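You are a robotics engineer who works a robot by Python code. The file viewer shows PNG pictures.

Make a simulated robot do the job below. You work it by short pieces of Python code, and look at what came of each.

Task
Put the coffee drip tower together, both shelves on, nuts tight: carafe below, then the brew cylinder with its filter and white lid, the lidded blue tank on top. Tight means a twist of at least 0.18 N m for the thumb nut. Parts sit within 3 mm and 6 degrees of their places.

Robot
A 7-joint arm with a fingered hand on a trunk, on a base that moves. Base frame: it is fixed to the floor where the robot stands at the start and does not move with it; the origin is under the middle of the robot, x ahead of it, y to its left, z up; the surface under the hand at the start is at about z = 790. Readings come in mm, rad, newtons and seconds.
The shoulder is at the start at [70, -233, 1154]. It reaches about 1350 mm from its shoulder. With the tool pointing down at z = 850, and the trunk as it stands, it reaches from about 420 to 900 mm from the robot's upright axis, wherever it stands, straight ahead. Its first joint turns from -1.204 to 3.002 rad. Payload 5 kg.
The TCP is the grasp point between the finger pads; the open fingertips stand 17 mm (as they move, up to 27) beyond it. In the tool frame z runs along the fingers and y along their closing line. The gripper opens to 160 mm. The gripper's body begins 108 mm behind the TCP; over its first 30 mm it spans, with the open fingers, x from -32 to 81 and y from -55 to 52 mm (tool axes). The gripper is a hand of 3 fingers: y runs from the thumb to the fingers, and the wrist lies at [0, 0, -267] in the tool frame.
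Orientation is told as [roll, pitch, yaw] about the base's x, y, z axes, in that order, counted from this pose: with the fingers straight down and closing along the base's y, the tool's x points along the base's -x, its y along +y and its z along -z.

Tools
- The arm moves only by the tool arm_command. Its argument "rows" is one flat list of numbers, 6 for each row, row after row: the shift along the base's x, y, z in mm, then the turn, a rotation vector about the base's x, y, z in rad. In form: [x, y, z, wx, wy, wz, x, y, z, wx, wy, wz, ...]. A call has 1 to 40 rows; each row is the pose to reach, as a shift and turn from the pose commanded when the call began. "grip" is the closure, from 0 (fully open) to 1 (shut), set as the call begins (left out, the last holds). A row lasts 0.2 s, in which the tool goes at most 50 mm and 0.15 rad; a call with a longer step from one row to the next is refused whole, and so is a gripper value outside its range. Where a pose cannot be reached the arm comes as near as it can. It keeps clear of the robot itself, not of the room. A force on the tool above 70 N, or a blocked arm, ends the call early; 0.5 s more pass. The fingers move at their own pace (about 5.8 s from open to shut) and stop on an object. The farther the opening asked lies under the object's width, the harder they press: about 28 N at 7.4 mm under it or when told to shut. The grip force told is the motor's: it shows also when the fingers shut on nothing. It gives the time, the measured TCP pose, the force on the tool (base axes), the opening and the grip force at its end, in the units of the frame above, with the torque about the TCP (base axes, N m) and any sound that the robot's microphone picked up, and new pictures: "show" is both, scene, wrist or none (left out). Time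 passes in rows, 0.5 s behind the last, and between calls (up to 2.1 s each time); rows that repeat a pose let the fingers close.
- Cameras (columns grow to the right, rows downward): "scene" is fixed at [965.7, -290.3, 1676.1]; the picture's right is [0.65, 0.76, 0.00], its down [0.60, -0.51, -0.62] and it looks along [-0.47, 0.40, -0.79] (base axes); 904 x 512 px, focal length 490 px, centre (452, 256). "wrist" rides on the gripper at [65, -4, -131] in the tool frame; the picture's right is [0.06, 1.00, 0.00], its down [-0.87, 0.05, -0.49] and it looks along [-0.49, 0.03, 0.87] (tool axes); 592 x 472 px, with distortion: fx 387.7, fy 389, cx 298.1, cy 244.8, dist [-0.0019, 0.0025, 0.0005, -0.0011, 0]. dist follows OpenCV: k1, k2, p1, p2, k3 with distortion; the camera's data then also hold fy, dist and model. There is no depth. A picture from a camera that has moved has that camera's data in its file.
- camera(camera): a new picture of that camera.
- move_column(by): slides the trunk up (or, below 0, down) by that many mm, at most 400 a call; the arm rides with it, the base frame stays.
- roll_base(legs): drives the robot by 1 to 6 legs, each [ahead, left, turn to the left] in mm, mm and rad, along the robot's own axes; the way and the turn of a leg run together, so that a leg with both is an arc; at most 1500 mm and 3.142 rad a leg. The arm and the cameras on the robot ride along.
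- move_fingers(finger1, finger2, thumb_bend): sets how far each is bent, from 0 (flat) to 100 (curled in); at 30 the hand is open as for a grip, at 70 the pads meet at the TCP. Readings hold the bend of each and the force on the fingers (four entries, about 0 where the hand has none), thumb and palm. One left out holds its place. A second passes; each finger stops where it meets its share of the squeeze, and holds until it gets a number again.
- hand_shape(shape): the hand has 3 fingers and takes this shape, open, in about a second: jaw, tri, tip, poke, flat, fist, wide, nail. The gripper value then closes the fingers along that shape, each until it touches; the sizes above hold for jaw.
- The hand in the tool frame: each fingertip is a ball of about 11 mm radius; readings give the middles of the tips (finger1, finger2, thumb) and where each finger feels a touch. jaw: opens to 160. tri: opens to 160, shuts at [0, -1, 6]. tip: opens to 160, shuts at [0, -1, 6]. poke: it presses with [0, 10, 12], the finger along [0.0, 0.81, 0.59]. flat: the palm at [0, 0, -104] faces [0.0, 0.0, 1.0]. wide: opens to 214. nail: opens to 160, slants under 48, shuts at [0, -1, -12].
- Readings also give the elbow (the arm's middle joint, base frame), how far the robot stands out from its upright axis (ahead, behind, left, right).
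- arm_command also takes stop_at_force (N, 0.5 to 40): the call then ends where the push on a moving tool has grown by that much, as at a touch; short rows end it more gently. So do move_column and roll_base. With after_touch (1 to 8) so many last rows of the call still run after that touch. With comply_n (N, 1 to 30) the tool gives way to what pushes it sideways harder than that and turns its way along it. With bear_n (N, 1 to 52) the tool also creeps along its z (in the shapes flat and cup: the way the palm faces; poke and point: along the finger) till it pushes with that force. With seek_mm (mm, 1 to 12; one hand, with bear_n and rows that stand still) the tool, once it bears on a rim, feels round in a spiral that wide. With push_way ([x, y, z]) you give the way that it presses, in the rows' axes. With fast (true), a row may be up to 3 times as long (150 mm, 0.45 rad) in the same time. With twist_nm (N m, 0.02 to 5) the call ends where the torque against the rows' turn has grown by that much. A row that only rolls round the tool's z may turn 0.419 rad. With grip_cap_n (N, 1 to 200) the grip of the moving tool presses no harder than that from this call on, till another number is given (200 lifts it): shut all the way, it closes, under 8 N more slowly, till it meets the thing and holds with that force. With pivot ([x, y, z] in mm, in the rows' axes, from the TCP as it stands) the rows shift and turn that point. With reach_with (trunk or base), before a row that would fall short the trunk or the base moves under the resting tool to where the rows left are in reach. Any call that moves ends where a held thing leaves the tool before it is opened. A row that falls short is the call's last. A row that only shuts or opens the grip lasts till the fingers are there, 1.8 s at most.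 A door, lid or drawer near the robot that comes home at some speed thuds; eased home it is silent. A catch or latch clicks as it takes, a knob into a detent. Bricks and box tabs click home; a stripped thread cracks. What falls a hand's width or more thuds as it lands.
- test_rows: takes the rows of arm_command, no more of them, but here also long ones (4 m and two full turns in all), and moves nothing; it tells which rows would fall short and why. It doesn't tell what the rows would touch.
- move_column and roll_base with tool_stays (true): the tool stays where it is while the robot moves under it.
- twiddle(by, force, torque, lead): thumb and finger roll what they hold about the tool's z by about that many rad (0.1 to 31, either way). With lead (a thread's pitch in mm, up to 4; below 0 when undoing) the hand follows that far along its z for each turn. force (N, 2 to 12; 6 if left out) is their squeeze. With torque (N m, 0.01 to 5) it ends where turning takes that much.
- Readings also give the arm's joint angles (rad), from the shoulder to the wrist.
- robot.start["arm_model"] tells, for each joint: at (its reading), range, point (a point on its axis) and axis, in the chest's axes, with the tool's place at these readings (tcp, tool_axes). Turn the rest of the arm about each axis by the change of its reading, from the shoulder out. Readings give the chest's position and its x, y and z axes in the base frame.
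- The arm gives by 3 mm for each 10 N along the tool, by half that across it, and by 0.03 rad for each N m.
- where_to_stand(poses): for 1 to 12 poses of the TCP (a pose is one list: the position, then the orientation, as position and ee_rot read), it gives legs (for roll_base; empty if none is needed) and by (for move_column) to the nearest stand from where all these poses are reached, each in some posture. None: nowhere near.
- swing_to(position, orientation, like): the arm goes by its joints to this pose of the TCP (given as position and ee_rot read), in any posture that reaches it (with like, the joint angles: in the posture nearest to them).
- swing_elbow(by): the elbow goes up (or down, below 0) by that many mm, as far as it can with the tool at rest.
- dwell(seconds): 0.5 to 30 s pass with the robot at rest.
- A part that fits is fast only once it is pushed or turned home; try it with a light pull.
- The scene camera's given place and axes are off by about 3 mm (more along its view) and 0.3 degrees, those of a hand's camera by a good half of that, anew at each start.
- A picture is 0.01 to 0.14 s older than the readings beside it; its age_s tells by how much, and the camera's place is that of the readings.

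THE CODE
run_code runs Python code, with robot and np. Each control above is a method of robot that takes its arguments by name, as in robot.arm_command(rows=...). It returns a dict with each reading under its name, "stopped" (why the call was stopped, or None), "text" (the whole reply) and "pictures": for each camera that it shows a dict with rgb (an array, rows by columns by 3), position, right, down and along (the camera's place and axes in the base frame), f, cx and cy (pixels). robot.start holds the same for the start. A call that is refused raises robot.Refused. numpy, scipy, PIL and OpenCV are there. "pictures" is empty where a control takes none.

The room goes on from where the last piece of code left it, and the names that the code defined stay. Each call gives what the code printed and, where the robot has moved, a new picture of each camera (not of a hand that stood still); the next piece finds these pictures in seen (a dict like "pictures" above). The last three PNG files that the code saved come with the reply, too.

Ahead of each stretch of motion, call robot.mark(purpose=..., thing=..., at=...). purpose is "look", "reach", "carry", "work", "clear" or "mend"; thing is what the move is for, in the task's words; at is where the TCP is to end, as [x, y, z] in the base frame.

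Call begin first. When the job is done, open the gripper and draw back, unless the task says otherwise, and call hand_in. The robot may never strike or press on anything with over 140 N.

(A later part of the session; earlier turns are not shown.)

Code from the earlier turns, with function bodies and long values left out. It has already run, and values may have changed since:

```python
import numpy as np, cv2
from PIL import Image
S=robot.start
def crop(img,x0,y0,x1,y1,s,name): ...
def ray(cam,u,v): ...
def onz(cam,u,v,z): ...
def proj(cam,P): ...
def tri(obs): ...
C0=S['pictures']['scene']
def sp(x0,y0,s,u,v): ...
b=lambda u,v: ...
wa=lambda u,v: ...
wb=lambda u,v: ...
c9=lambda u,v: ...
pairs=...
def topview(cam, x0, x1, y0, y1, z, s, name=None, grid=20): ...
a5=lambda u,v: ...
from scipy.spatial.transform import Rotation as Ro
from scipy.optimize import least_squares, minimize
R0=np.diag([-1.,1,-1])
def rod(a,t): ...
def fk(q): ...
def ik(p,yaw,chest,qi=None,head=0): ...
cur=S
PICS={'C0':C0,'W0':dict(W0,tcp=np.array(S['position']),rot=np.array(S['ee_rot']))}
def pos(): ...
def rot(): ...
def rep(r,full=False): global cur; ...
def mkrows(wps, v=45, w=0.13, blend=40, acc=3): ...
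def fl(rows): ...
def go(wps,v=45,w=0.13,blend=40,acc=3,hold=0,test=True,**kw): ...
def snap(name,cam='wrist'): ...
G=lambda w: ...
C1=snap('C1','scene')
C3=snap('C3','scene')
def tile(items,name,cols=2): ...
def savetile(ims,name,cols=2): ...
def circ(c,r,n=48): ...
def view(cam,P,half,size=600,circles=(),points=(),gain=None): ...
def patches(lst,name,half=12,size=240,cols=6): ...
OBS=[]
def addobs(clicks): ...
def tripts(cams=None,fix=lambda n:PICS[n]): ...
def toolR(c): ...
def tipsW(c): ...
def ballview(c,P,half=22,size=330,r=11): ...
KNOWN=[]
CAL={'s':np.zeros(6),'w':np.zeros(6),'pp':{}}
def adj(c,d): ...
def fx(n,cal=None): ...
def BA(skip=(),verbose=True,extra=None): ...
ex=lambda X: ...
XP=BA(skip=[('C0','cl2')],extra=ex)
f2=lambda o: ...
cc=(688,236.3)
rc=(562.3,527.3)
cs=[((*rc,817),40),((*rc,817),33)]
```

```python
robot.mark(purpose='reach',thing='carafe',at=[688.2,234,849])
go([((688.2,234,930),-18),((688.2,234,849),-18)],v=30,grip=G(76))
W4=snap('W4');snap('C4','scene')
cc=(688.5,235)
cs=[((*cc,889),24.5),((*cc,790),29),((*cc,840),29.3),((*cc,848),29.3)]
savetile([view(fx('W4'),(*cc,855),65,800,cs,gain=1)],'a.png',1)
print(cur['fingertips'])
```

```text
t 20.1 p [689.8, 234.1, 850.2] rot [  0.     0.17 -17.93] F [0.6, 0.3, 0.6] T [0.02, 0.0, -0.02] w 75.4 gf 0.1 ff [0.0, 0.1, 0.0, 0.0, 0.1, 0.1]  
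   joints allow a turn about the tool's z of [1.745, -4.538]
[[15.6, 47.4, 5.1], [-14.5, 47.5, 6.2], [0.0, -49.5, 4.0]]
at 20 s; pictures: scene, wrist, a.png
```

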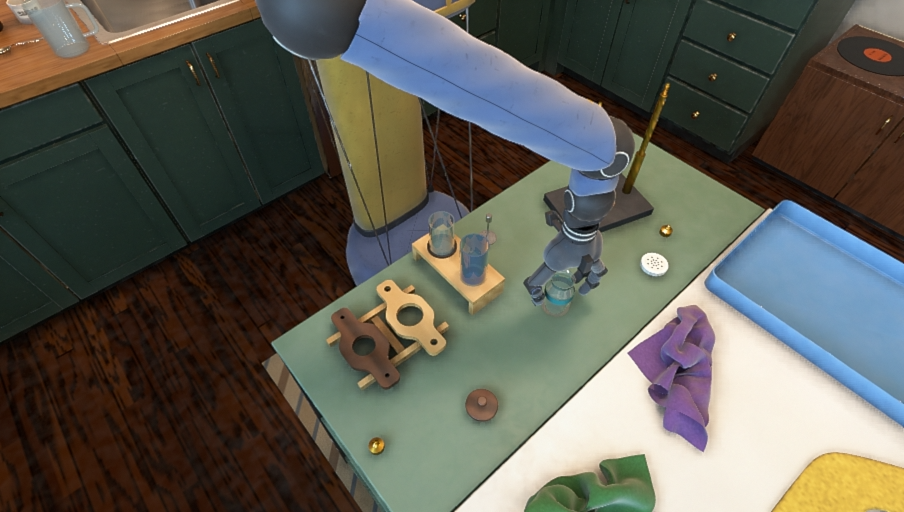

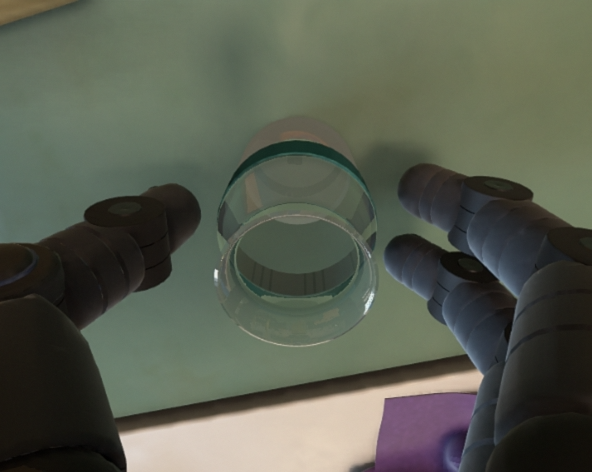

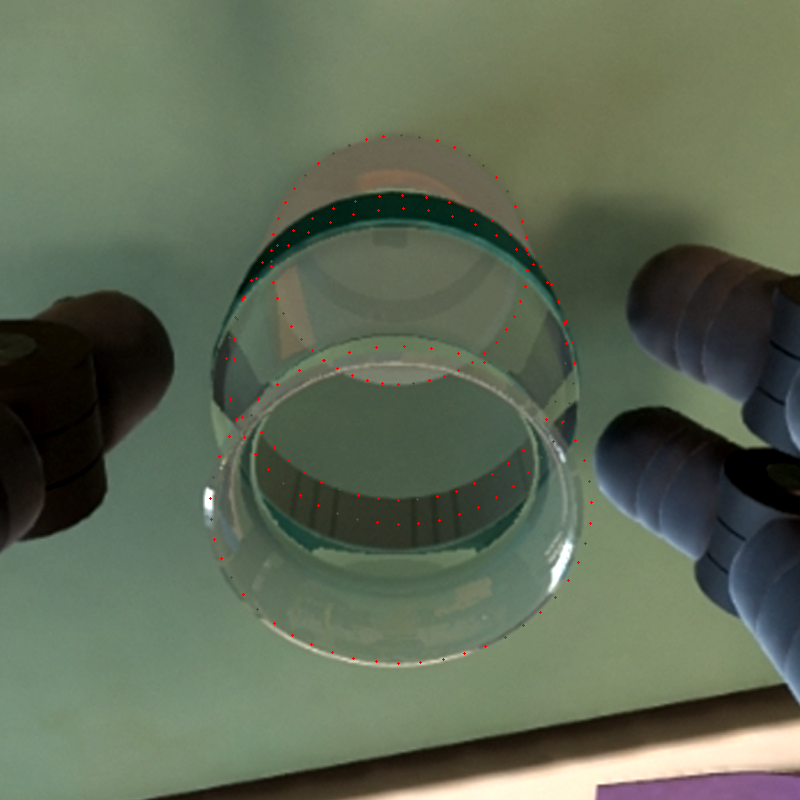

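```python
Z6=[0.]*6
def grip(g,n=1,**kw): return rep(robot.arm_command(rows=Z6*n,grip=g,**kw))
r=grip(1.0,grip_cap_n=14);print(r['fingertips'])
snap('W5')
assert 45<r['grip_width']<62
robot.mark(purpose='carry',thing='carafe',at=[563,527,872])
go([((689,238,930),-15),((680,440,1135),None),((563,527,1150),32)],blend=70)
snap('W6');snap('C6','scene');print(cur['fingertips'])
```

```text
t 22.2 p [689.8, 234.2, 850.1] rot [  0.     0.17 -17.82] F [-0.7, -0.2, -0.3] T [0.03, 0.01, 0.03] w 48.9 gf 14.2 ff [6.0, 5.9, 0.0, 0.1, 12.4, 0.0]  
   mean force [0.09, 0.02, 0.19]
   touch [[10.7, 26.7, 5.7], [-11.9, 26.2, 6.1], [0.5, -26.3, 4.5]]
   joints allow a turn about the tool's z of [1.745, -4.538]
[[15.7, 33.8, 6.2], [-15.3, 34.1, 6.7], [-0.3, -36.9, 5.1]]
t 25.5 p [559.9, 526.9, 1146.7] rot [-0.17 -0.11 31.63] F [0.6, 0.1, -1.8] T [0.01, 0.04, 0.05] w 48.2 gf 14.2 ff [6.2, 6.2, 0.0, 0.0, 12.8, 0.0]  
   touch [[11.8, 27.1, 5.2], [-12.0, 25.8, 5.5], [-0.5, -27.4, 5.3]]
   joints allow a turn about the tool's z of [1.92, -4.363]
[[15.7, 33.8, 6.2], [-15.3, 34.1, 6.7], [-0.3, -36.1, 4.5]]
at 26 s; pictures: scene, wrist
```

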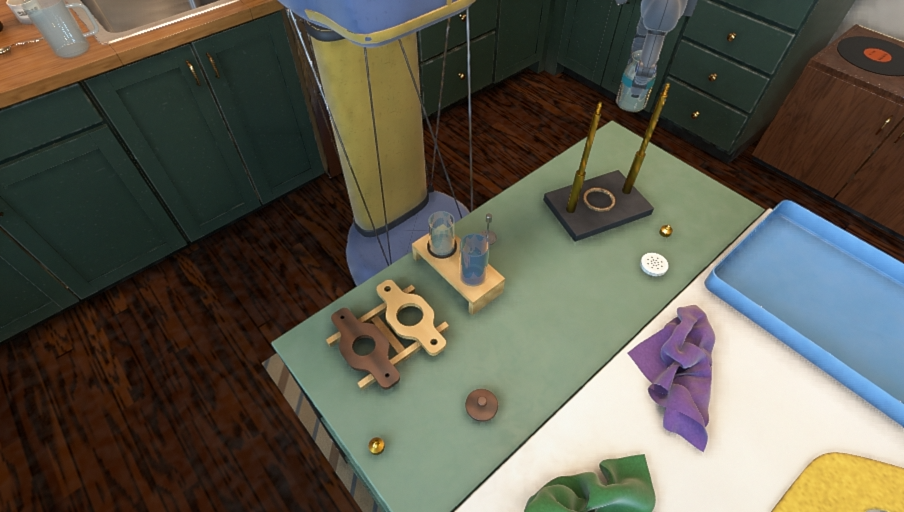

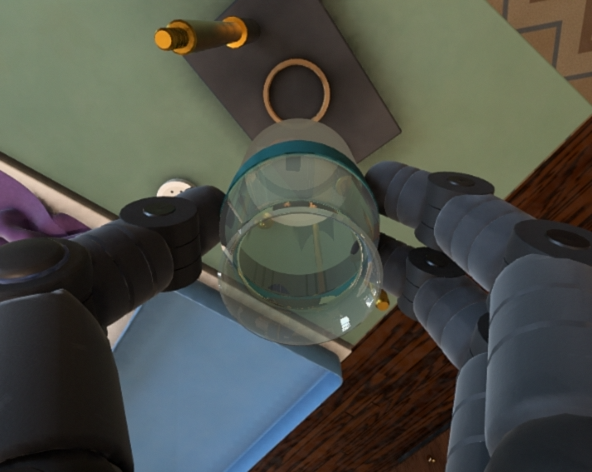

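```python
P1=np.array([538.3,450.8]);P2=np.array([587,604])
def postc(p): return [((*p,933),10),((*p,1088),6.5),((*p,1112),3),((*p,812.5),10)]
savetile([view(fx('W6'),(*P1,1080),30,700,postc(P1)),view(fx('W0'),(*P1,1100),16,700,postc(P1)),view(fx('W6'),(*rc,817),55,700,[((562.8,527.4,817),38),((562.8,527.4,817),32)]),view(fx('W0'),(*P1,933),25,700,postc(P1))],'a.png')
savetile([view(fx('C6'),(*p,z),25,400,postc(p)) for p in (P1,P2) for z in (1100,933,815)],'b.png',3)
lst=[]
for k in ('bFar','lidc','bRight'):
    u,v=proj(fx('W6'),XP[k]);lst.append(('W6',k,round(u),round(v)))
for n in ('W4',):
    u,v=proj(fx(n),XP['cl1']);lst.append((n,'cl1',round(u),round(v)))
patches(lst,'c.png')
```

```text
at 26 s; pictures: a.png, b.png, c.png
```

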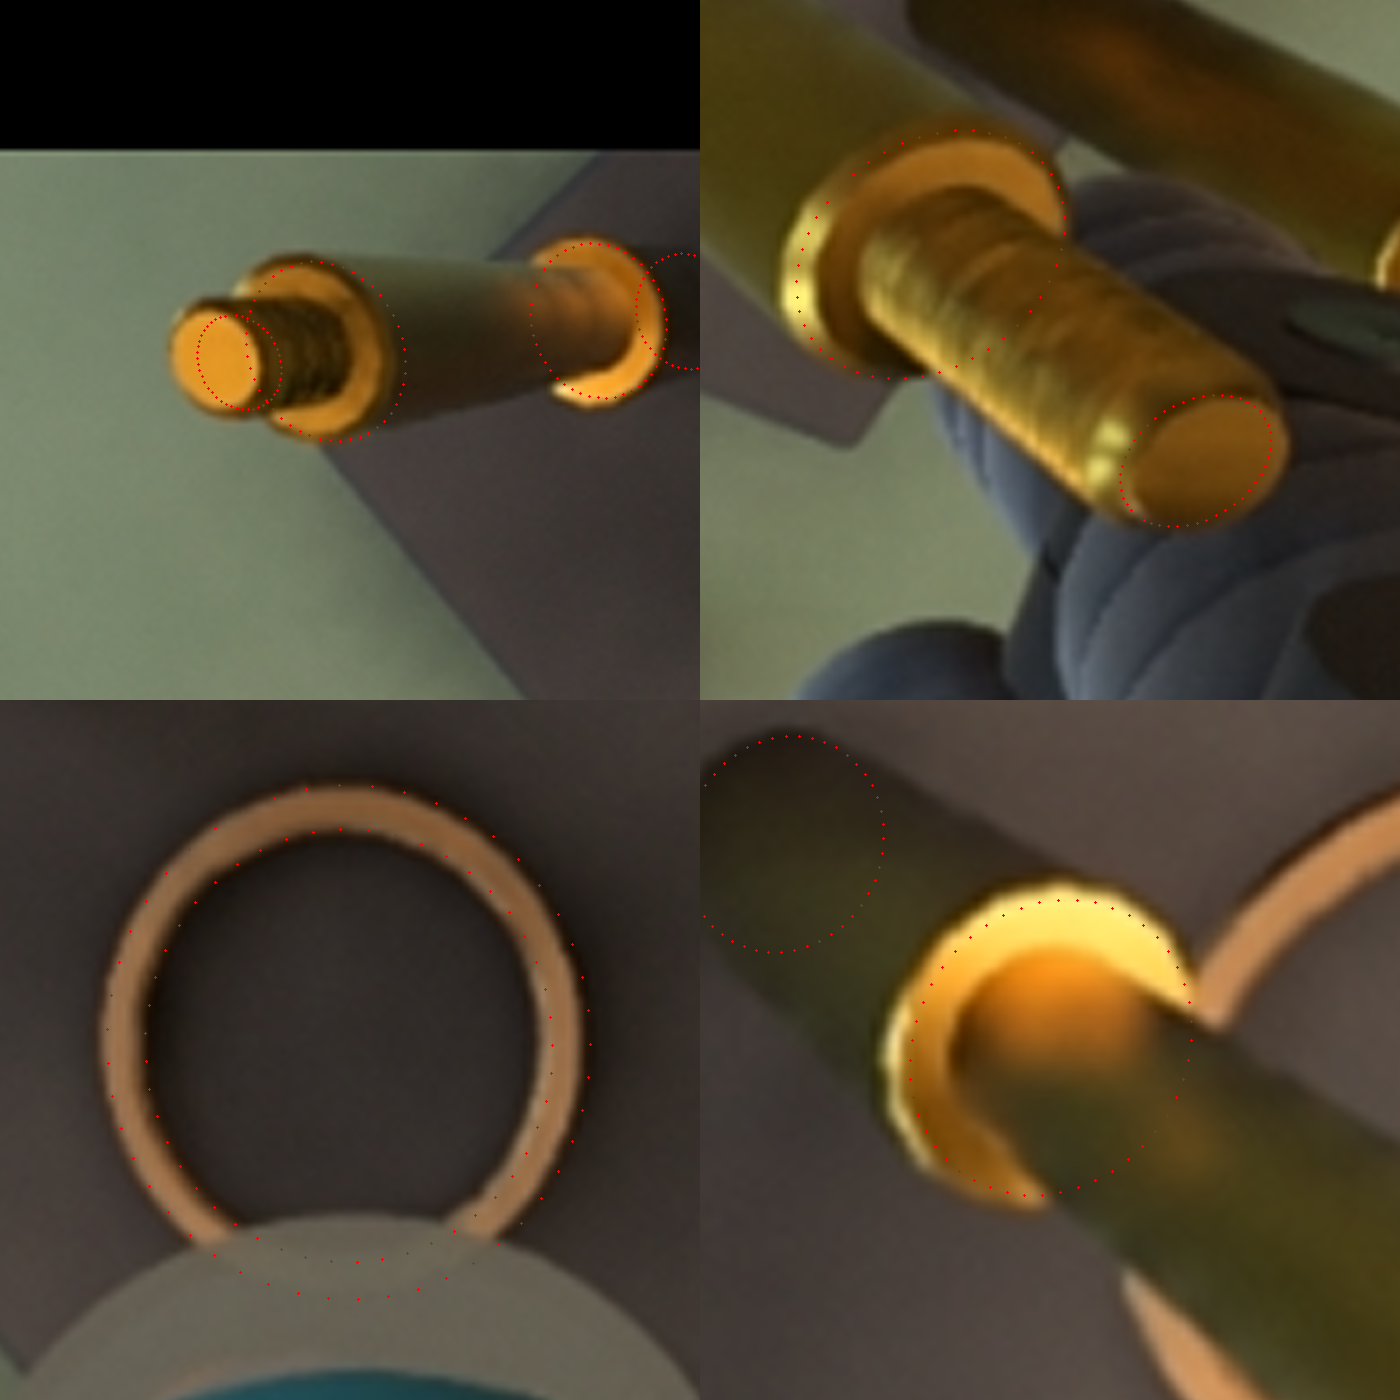

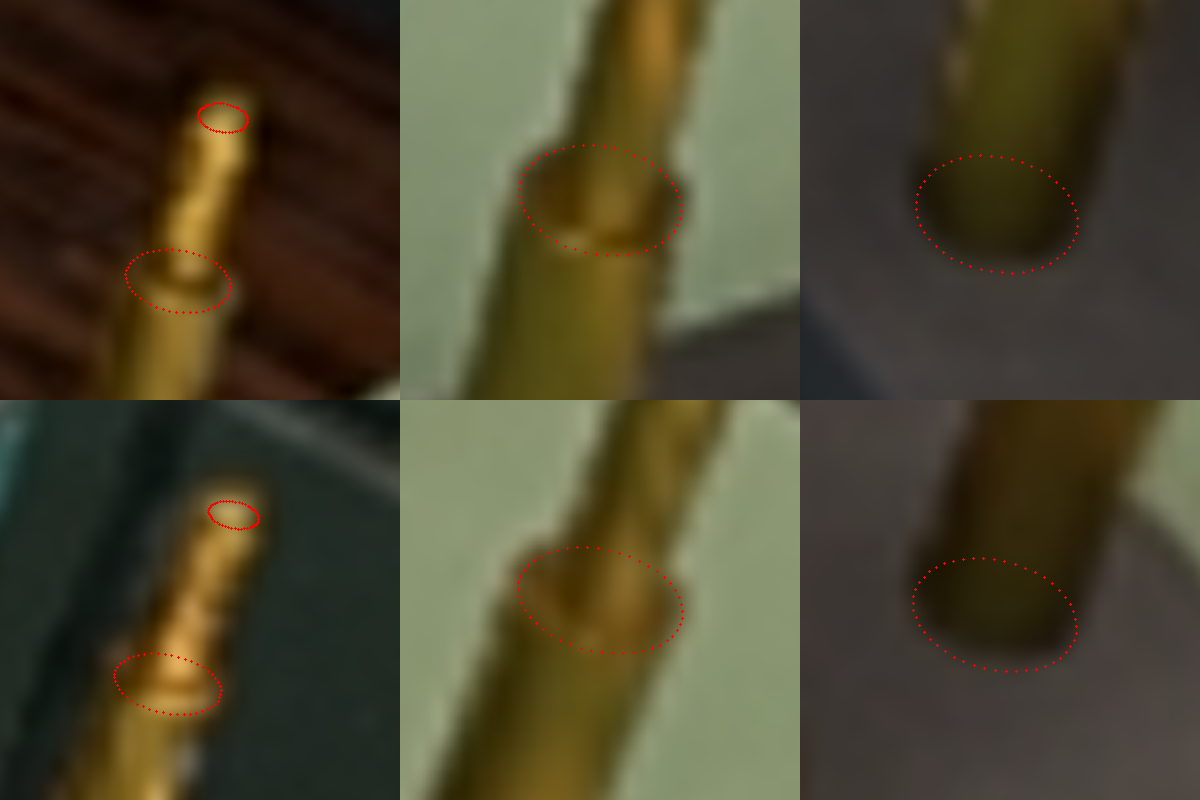

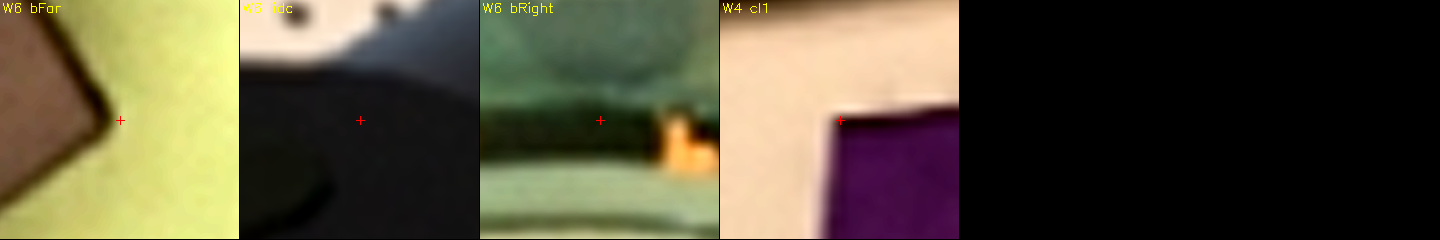

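```python
addobs([(113,127),(831,118)])
def addoff(n,lab,P,Pv,half,size,dx,dy):
    c=fx(n);s=size/(2*half*c['f']/((np.array(Pv)-c['position'])@c['along']));u,v=proj(c,P);OBS.append((n,lab,u+dx/s,v+dy/s))
addoff('W6','p1top',(*P1,1112),(*P1,1080),30,700,-21,-4)
addoff('W6','p1s2',(*P1,1088),(*P1,1080),30,700,-15,-4)
addoff('W6','p1s1',(*P1,933),(*P1,1080),30,700,-4,0)
addoff('W0','p1top',(*P1,1112),(*P1,1100),16,700,8,-3)
addoff('W0','p1s2',(*P1,1088),(*P1,1100),16,700,5,-2)
addoff('W0','p1s1',(*P1,933),(*P1,933),25,700,-5,0)
addoff('W6','ring',(562.8,527.4,817),(*rc,817),55,700,-5,0)
addoff('W0','ring',(*rc,817),(*rc,817),55,500,1,2)
addoff('W1','ring',(*rc,817),(*rc,817),55,500,2,0)
addoff('C0','ring',(*rc,817),(*rc,817),55,500,2,-1)
addoff('C6','p1top',(*P1,1112),(*P1,1100),25,400,3,-4)
addoff('C6','p1s2',(*P1,1088),(*P1,1100),25,400,2,-3)
addoff('C6','p1s1',(*P1,933),(*P1,933),25,400,1,-4)
ex=lambda X:np.array([X['rackR'][2]-X['rackL'][2],X['bNear'][2]-X['bRight'][2],X['bNear'][2]-X['bFar'][2],*(X['rackR']-X['rackRf'])[:2],*(X['p1top']-X['p1s1'])[:2],*(X['p1top']-X['p1s2'])[:2]*3])/0.3
XP=BA(skip=[('C0','cl2')],extra=ex)
def T2W(p): return pos()+rot().as_matrix()@R0@np.array(p,float)
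def W2T(P,c=None): 
    return (rot().as_matrix()@R0).T@(np.array(P)-pos()) if c is None else toolR(c).T@(np.array(P)-c['tcp'])
b0=T2W([0,1,60]);print(b0)
savetile([view(fx('W6'),b0,45,700,[(b0,28.7),(b0+[0,0,51],29.3)])],'a.png',1)
```

```text
cost 17.120310420426883 s [ 0.449  0.023 -3.168 -5.034  0.289  1.233] w [ 0.525  0.396 -3.817  0.091  1.464 -1.262]
W0 [-0.2  0.8  0.1 -0.2  0.5 -0.9]
W1 [ 0.   0.2  0.1 -0.8 -0.3  0.6]
W2 [-0.2 -0.5 -0.6  0.5 -0.2 -0.2]
W3 [ 0.1 -0.1  0.   0.2 -0.1  0.8]
W6 [ 0.3 -0.1  0.   0.2  0.3 -0.5]
W4 [ 0.1 -0.  -0.   0.   0.2 -0.1]
rackR [592.5 174.7 841.2] [('C0', 0.4), ('W0', 0.2), ('W1', 0.3), ('W2', 0.2), ('W3', 0.1)]
rackRf [592.3 174.7 789.2] [('C0', 0.4), ('W0', 0.3), ('W1', 0.1), ('W2', 0.0), ('W3', 0.1)]
rackL [592.8  84.8 841.1] [('C0', 0.1), ('W2', 0.1), ('W3', 0.1)]
bNear [600.9 400.9 813.1] [('C0', 0.8), ('W0', 0.5), ('W1', 0.2)]
bRight [666.4 608.3 813.1] [('C0', 0.2), ('W0', 0.0), ('W1', 0.1)]
bFar [524.2 652.1 813.1] [('C0', 0.5), ('W0', 0.3), ('W6', 0.3)]
lidc [762.7 476.3 807.2] [('C0', 0.3), ('W0', 0.1), ('W1', 0.1)]
cl1 [857.5 254.2 799.7] [('C0', 0.2), ('W0', 0.3), ('W1', 0.3), ('W2', 0.2), ('W3', 0.2), ('W4', 0.0)]
cl2 [1033.7  214.9  842.6] [('W0', 0.3), ('W1', 0.2), ('W2', 0.3), ('W3', 0.2)]
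p1top [ 538.6  450.4 1112.9] [('W6', 0.3), ('W0', 0.2), ('C6', 0.1)]
p1s2 [ 538.6  450.5 1089. ] [('W6', 0.2), ('W0', 0.1), ('C6', 0.1)]
p1s1 [538.6 450.5 933.3] [('W6', 0.4), ('W0', 0.4), ('C6', 0.2)]
ring [562.8 526.8 818.5] [('W6', 0.1), ('W0', 0.1), ('W1', 0.1), ('C0', 0.2)]
[ 559.572  527.661 1086.697]
at 26 s; pictures: a.png
```

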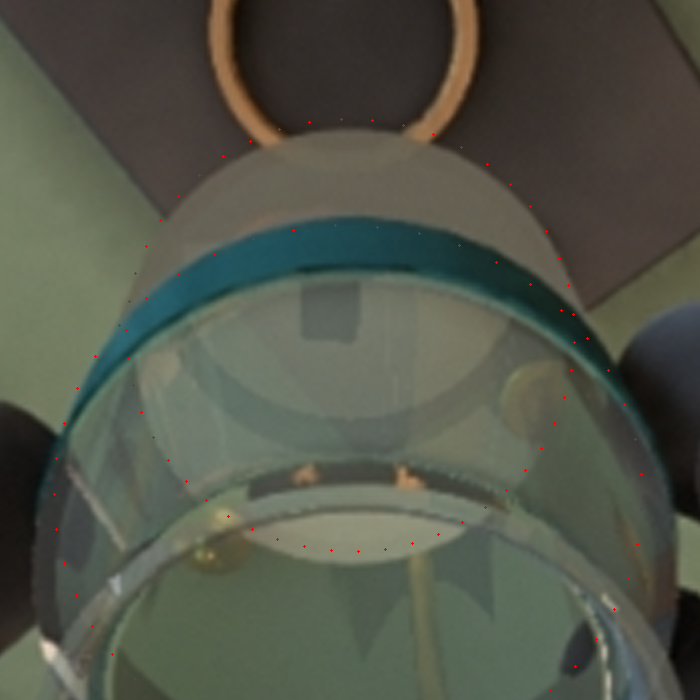

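```python
go([((561.3,525.1,887),32)],v=35)
snap('W7');snap('C7','scene')
RC=np.array([562.8,526.8])
b0=T2W([-1.3,1.2,60]);print(b0)
savetile([view(fx('W7'),b0,50,800,[(b0,28.7),((*RC,818.5),38),((*RC,818.5),32)])],'a.png',1)
```

```text
t 28.0 p [562.7, 526.6, 887.9] rot [-0.06 -0.11 31.91] F [-0.5, -0.5, -1.4] T [0.03, 0.01, 0.0] w 48.2 gf 14.1 ff [6.3, 6.3, 0.0, 0.1, 12.9, 0.0]  
   touch [[10.7, 27.0, 5.8], [-11.9, 26.0, 5.6], [0.1, -26.3, 4.4]]
   joints allow a turn about the tool's z of [1.92, -4.189]
[563.303 528.318 827.902]
at 28 s; pictures: scene, wrist, a.png
```

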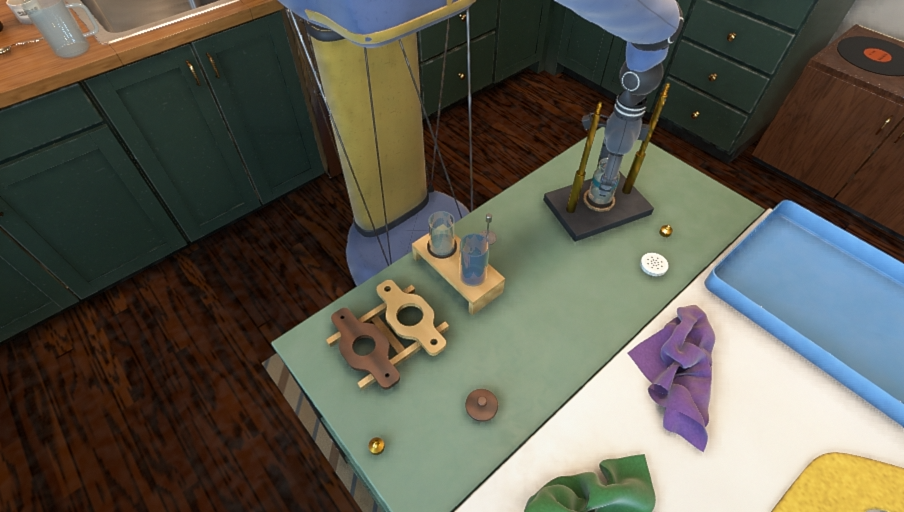

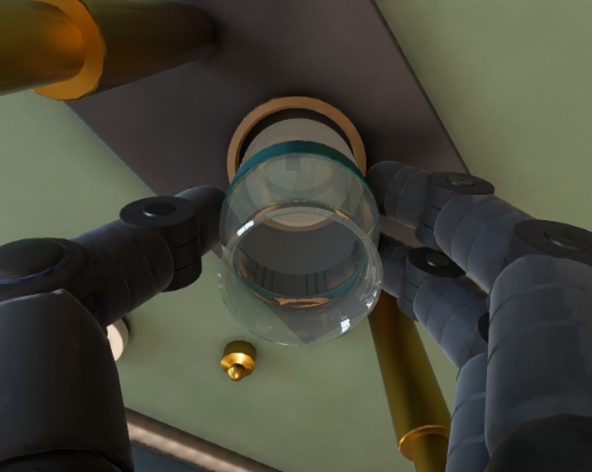

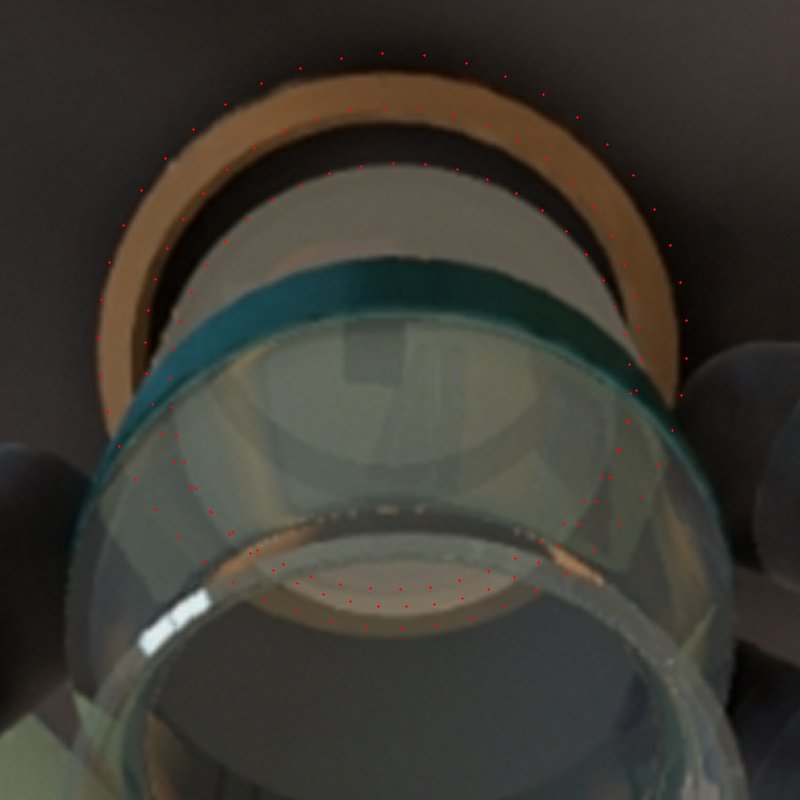

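```python
def rel(pts,**kw):
    rows=[list(p)+[0]*(6-len(p)) for p in pts];return rep(robot.arm_command(rows=fl(rows),**kw))
r=rel([(0.8,-1.1,-4),(0.8,-1.1,-8),(0.8,-1.1,-11),(0.8,-1.1,-13),(0.8,-1.1,-15),(0.8,-1.1,-16.5),(0.8,-1.1,-18)],stop_at_force=4)
snap('W8')
b0=T2W([-1.3,1.2,60]);print(b0)
savetile([view(fx('W8'),b0,50,800,[(b0,28.7),(b0+[0,0,5],37.5)])],'a.png',1)
```

```text
t 29.9 p [565.3, 525.0, 875.5] rot [-0.06 -0.11 31.91] F [0.2, 0.2, -0.1] T [0.0, -0.03, -0.01] w 48.2 gf 13.6 ff [6.3, 6.4, 0.1, 0.1, 13.0, 0.0] STOP: stopped in row 7: the force on the tool changed by as much as was asked; the commanded pose now lies on the row's line, as far along as the tool got
   touch [[11.1, 26.0, 6.0], [-12.2, 26.2, 6.6], [0.4, -27.2, 4.3]]
   joints allow a turn about the tool's z of [2.094, -4.189]
   stopped in row 7 the force on the tool changed by as much as was asked; the commanded pose now lies on the row's line, as far along as the tool got
[565.903 526.718 815.502]
at 30 s; pictures: scene, wrist, a.png
```

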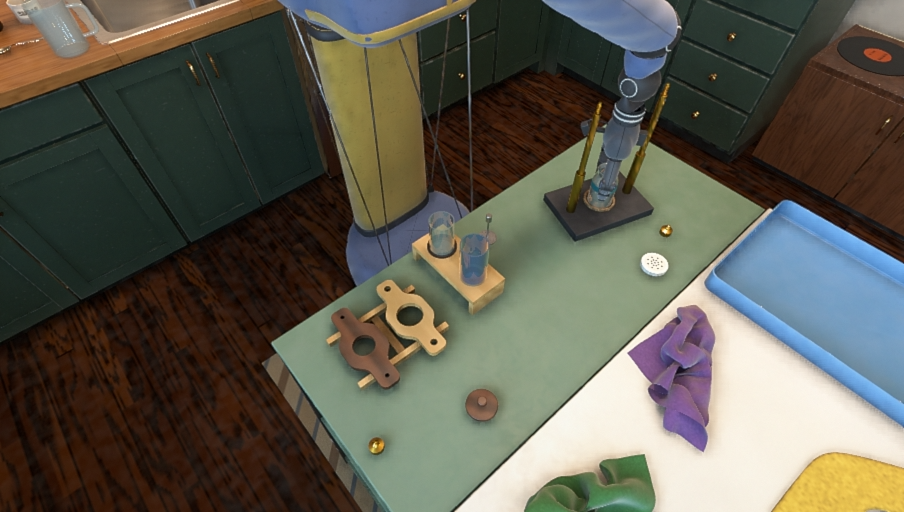

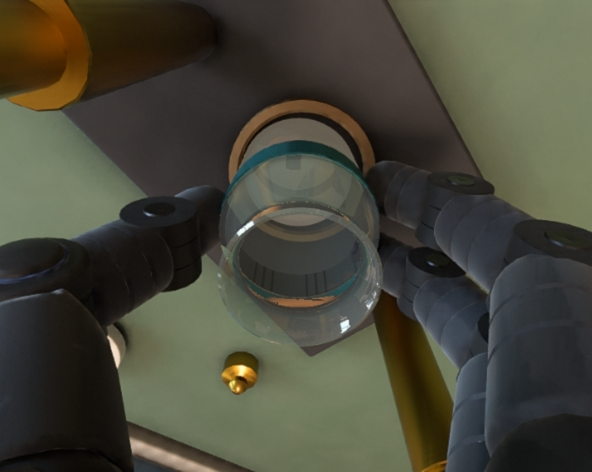

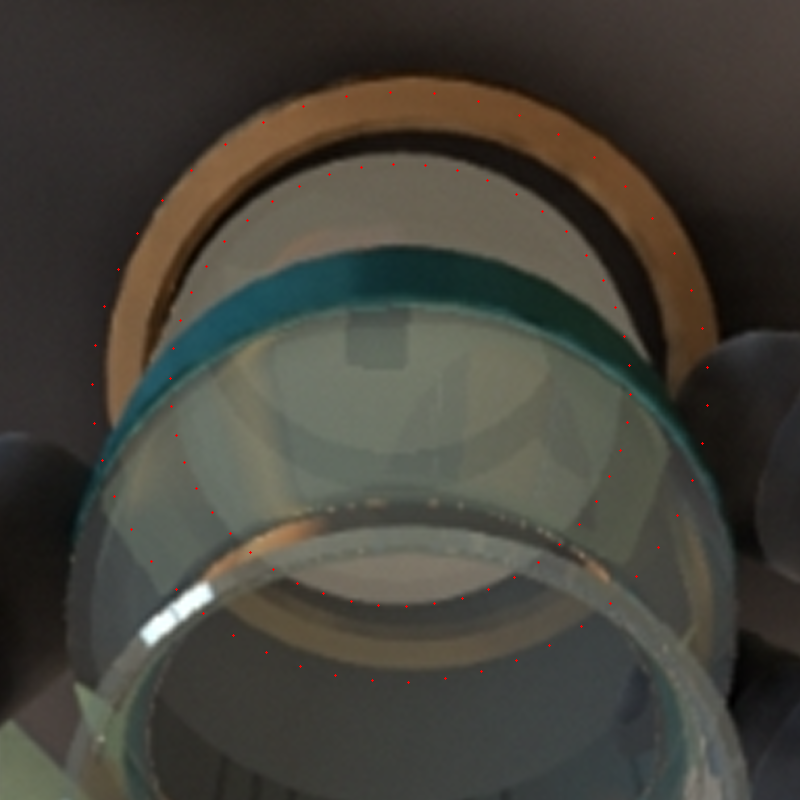

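```python
c=fx('C6')
def darkc(cam,u,v,r=4):
    g=cam['rgb'].astype(float).sum(2);U,V=np.meshgrid(np.arange(int(u)-r-1,int(u)+r+3),np.arange(int(v)-r-1,int(v)+r+3));p=g[V,U];m=np.hypot(U-u,V-v)<=r
    bg=np.median(p[~m]);w=np.clip((bg*0.8-p)/(bg*0.4),0,1)*m;return (w*U).sum()/w.sum(),(w*V).sum()/w.sum()
hs=[darkc(c,*a5(*p)[1:]) for p in [(387,493),(619,759),(161,636),(386,925)]];print(hs)
for z in (820,825,830):
    L=[onz(c,*h,z).round(1) for h in hs];print(z,L,np.linalg.norm(L[0]-L[1]),np.linalg.norm(L[2]-L[3]))
topview(c,400,640,-190,100,826,4,'a.png')
def boxpts(lo,hi): return [np.array([x,y,z]) for x in (lo[0],hi[0]) for y in (lo[1],hi[1]) for z in (lo[2],hi[2])]
ims=[]
for n in ('C0','C1','C3','C4','C7'):
    c=fx(n);R=toolR(c);f=lambda p:c['tcp']+R@np.array(p,float)
    ims.append(view(c,f([60,-4,-135]),55,480,points=[f([65,y,-131]) for y in (-24,-14,-4,6,16)]+[f([81,-4,z]) for z in (-131,-151)],gain=1))
savetile(ims,'b.png',3)
```

```text
[(np.float64(386.973474801061), np.float64(288.43028846153845)), (np.float64(433.37530578425435), np.float64(341.52644869400524)), (np.float64(341.926165205353), np.float64(316.8883248730965)), (np.float64(386.67277247154254), np.float64(374.80439617951066))]
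820 [array([440.1, -19.8, 820. ]), array([600.1, -24.6, 820. ]), array([ 436.9, -129.6,  820. ]), array([ 596.9, -134.4,  820. ])] 160.0719838072859 160.0719838072859
825 [array([443.1, -21.4, 825. ]), array([602.3, -26.1, 825. ]), array([ 440. , -130.6,  825. ]), array([ 599. , -135.3,  825. ])] 159.26936303005667 159.0694502410818
830 [array([446.2, -23. , 830. ]), array([604.4, -27.7, 830. ]), array([ 443.1, -131.5,  830. ]), array([ 601.2, -136.2,  830. ])] 158.2698012888119 158.16984541940985
at 30 s; pictures: a.png, b.png
```

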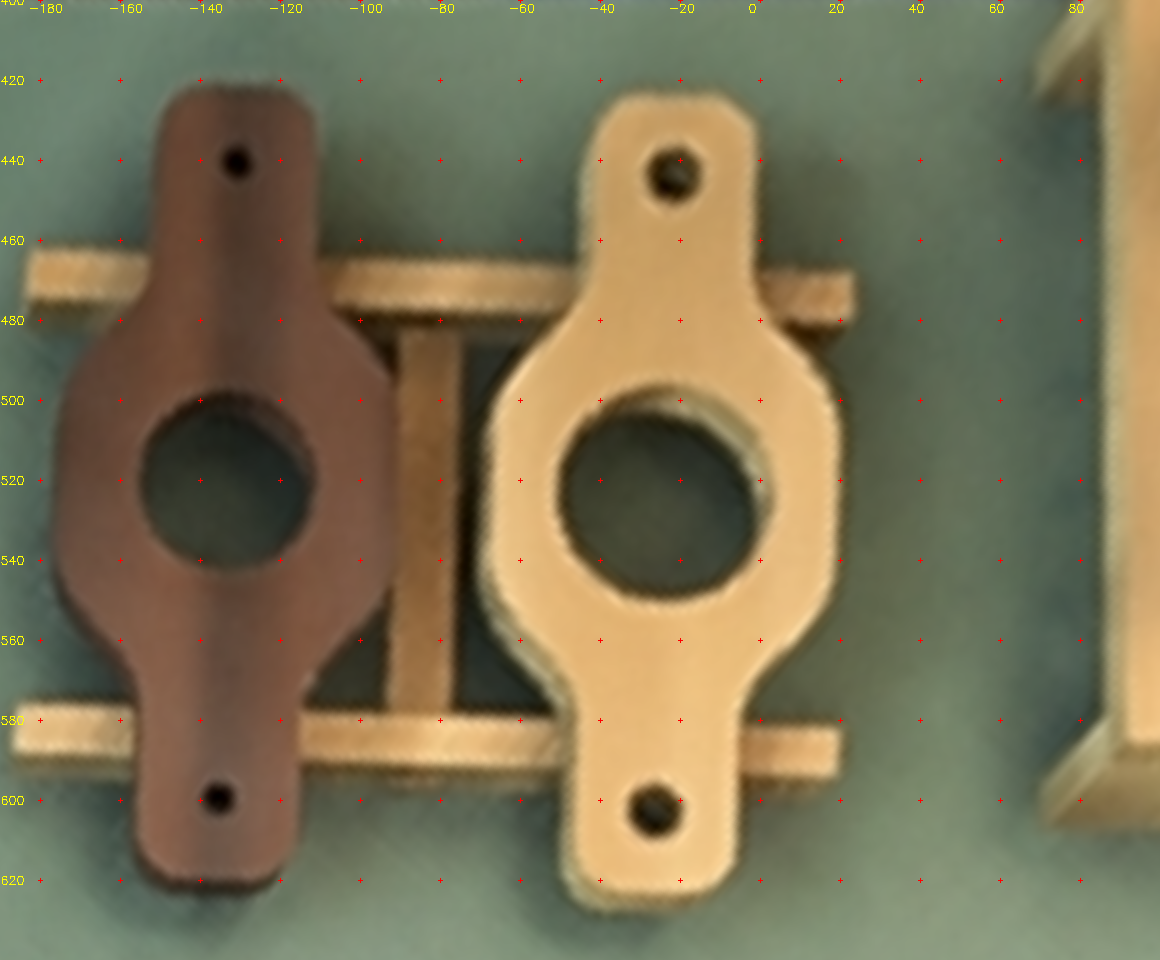

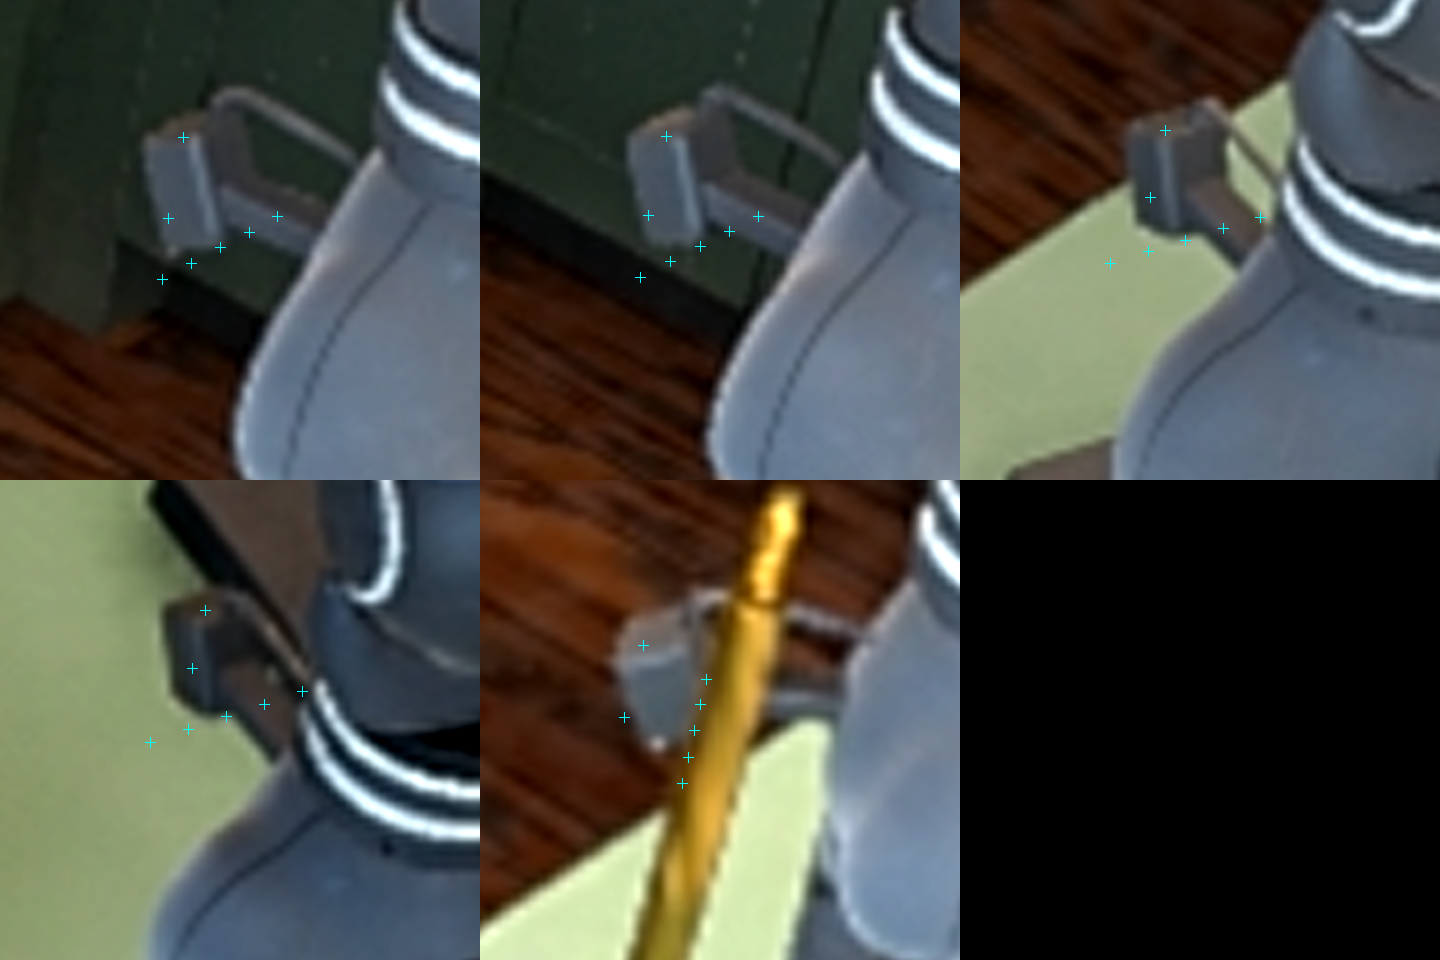

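```python
robot.mark(purpose='clear',thing='carafe',at=[564,526,950])
grip(G(66))
p=pos()
go([((p[0],p[1],945),32)],v=30)
snap('W9')
robot.mark(purpose='reach',thing='lower shelf',at=[522.6,12.5,824])
go([((p[0],p[1],1185),32),((545,330,1175),None),((522.6,12.5,1030),-1.7),((522.6,12.5,905),-1.7)],blend=50,grip=G(36))
snap('W10');snap('C10','scene')
Image.fromarray(PICS['W9']['rgb']).save('a.png')
```

```text
t 31.2 p [565.5, 525.5, 875.4] rot [-0.06 -0.23 32.09] F [0.1, -0.1, 0.0] T [-0.03, -0.03, -0.02] w 65.0 gf 0.0 ff [0.1, 0.1, 0.1, 0.1, 0.0, 0.0]  
   mean force [-0.17, -0.01, -0.02]
   joints allow a turn about the tool's z of [2.094, -4.189]
t 32.7 p [564.3, 525.2, 944.4] rot [-0.06 -0.23 32.09] F [-0.2, 0.4, 0.3] T [-0.04, -0.03, 0.0] w 65.4 gf 0.0 ff [0.0, 0.0, 0.0, 0.0, 0.0, 0.0]  
   joints allow a turn about the tool's z of [1.92, -4.363]
t 37.6 p [522.6, 10.5, 903.7] rot [ 0.23  0.46 -1.89] F [0.8, -0.3, -1.8] T [-0.03, 0.0, 0.0] w 35.7 gf 0.1 ff [0.1, 0.0, 0.0, 0.0, 0.1, 0.1]  
   joints allow a turn about the tool's z of [2.094, -4.014]
at 38 s; pictures: scene, wrist, a.png
```

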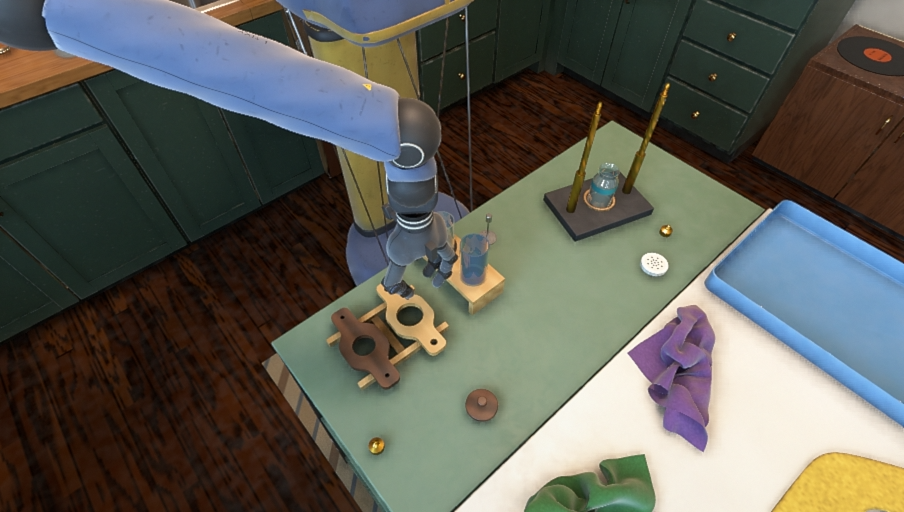

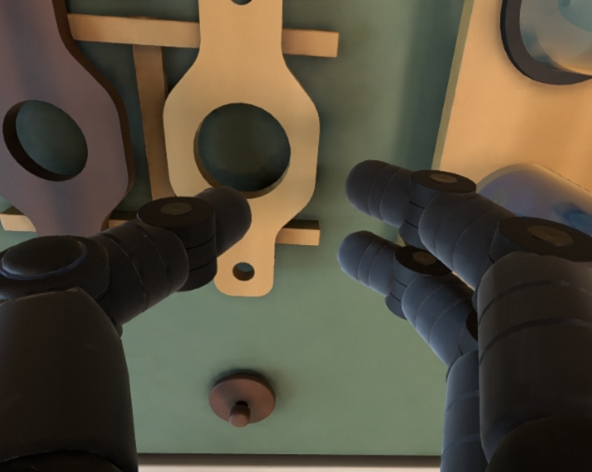

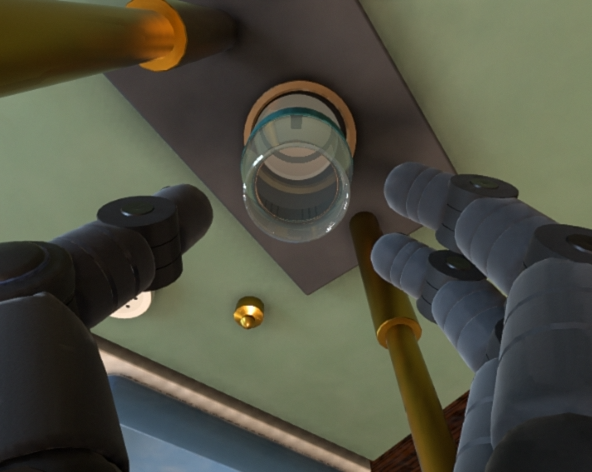

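```python
lst=[('W10','Lh2',243,271),('W10','railA',339,32),('C6','railA',412,285),('W10','railB',319,230),('C6','railB',445,321),('W9','bRight',308,295),('W7','bRight',307,345),('W8','bRight',310,357),('W10','wknob',239,418),('C6','wknob',482,401),('W9','tcorner',371,461),('C6','tcorner',766,209)]
patches(lst,'a.png')
topview(fx('W10'),420,640,-170,60,823,5,'b.png')
P1=XP['p1top'][:2];P2=np.array([587,603.1])
savetile([view(fx(n),(*p,933.3),25,450,[((*p,933.3),10.5)]) for n,p in (('W9',P1),('W9',P2),('W7',P1),('W7',P2),('W0',P2),('C6',P2))],'c.png',3)
```

```text
at 38 s; pictures: a.png, b.png, c.png
```

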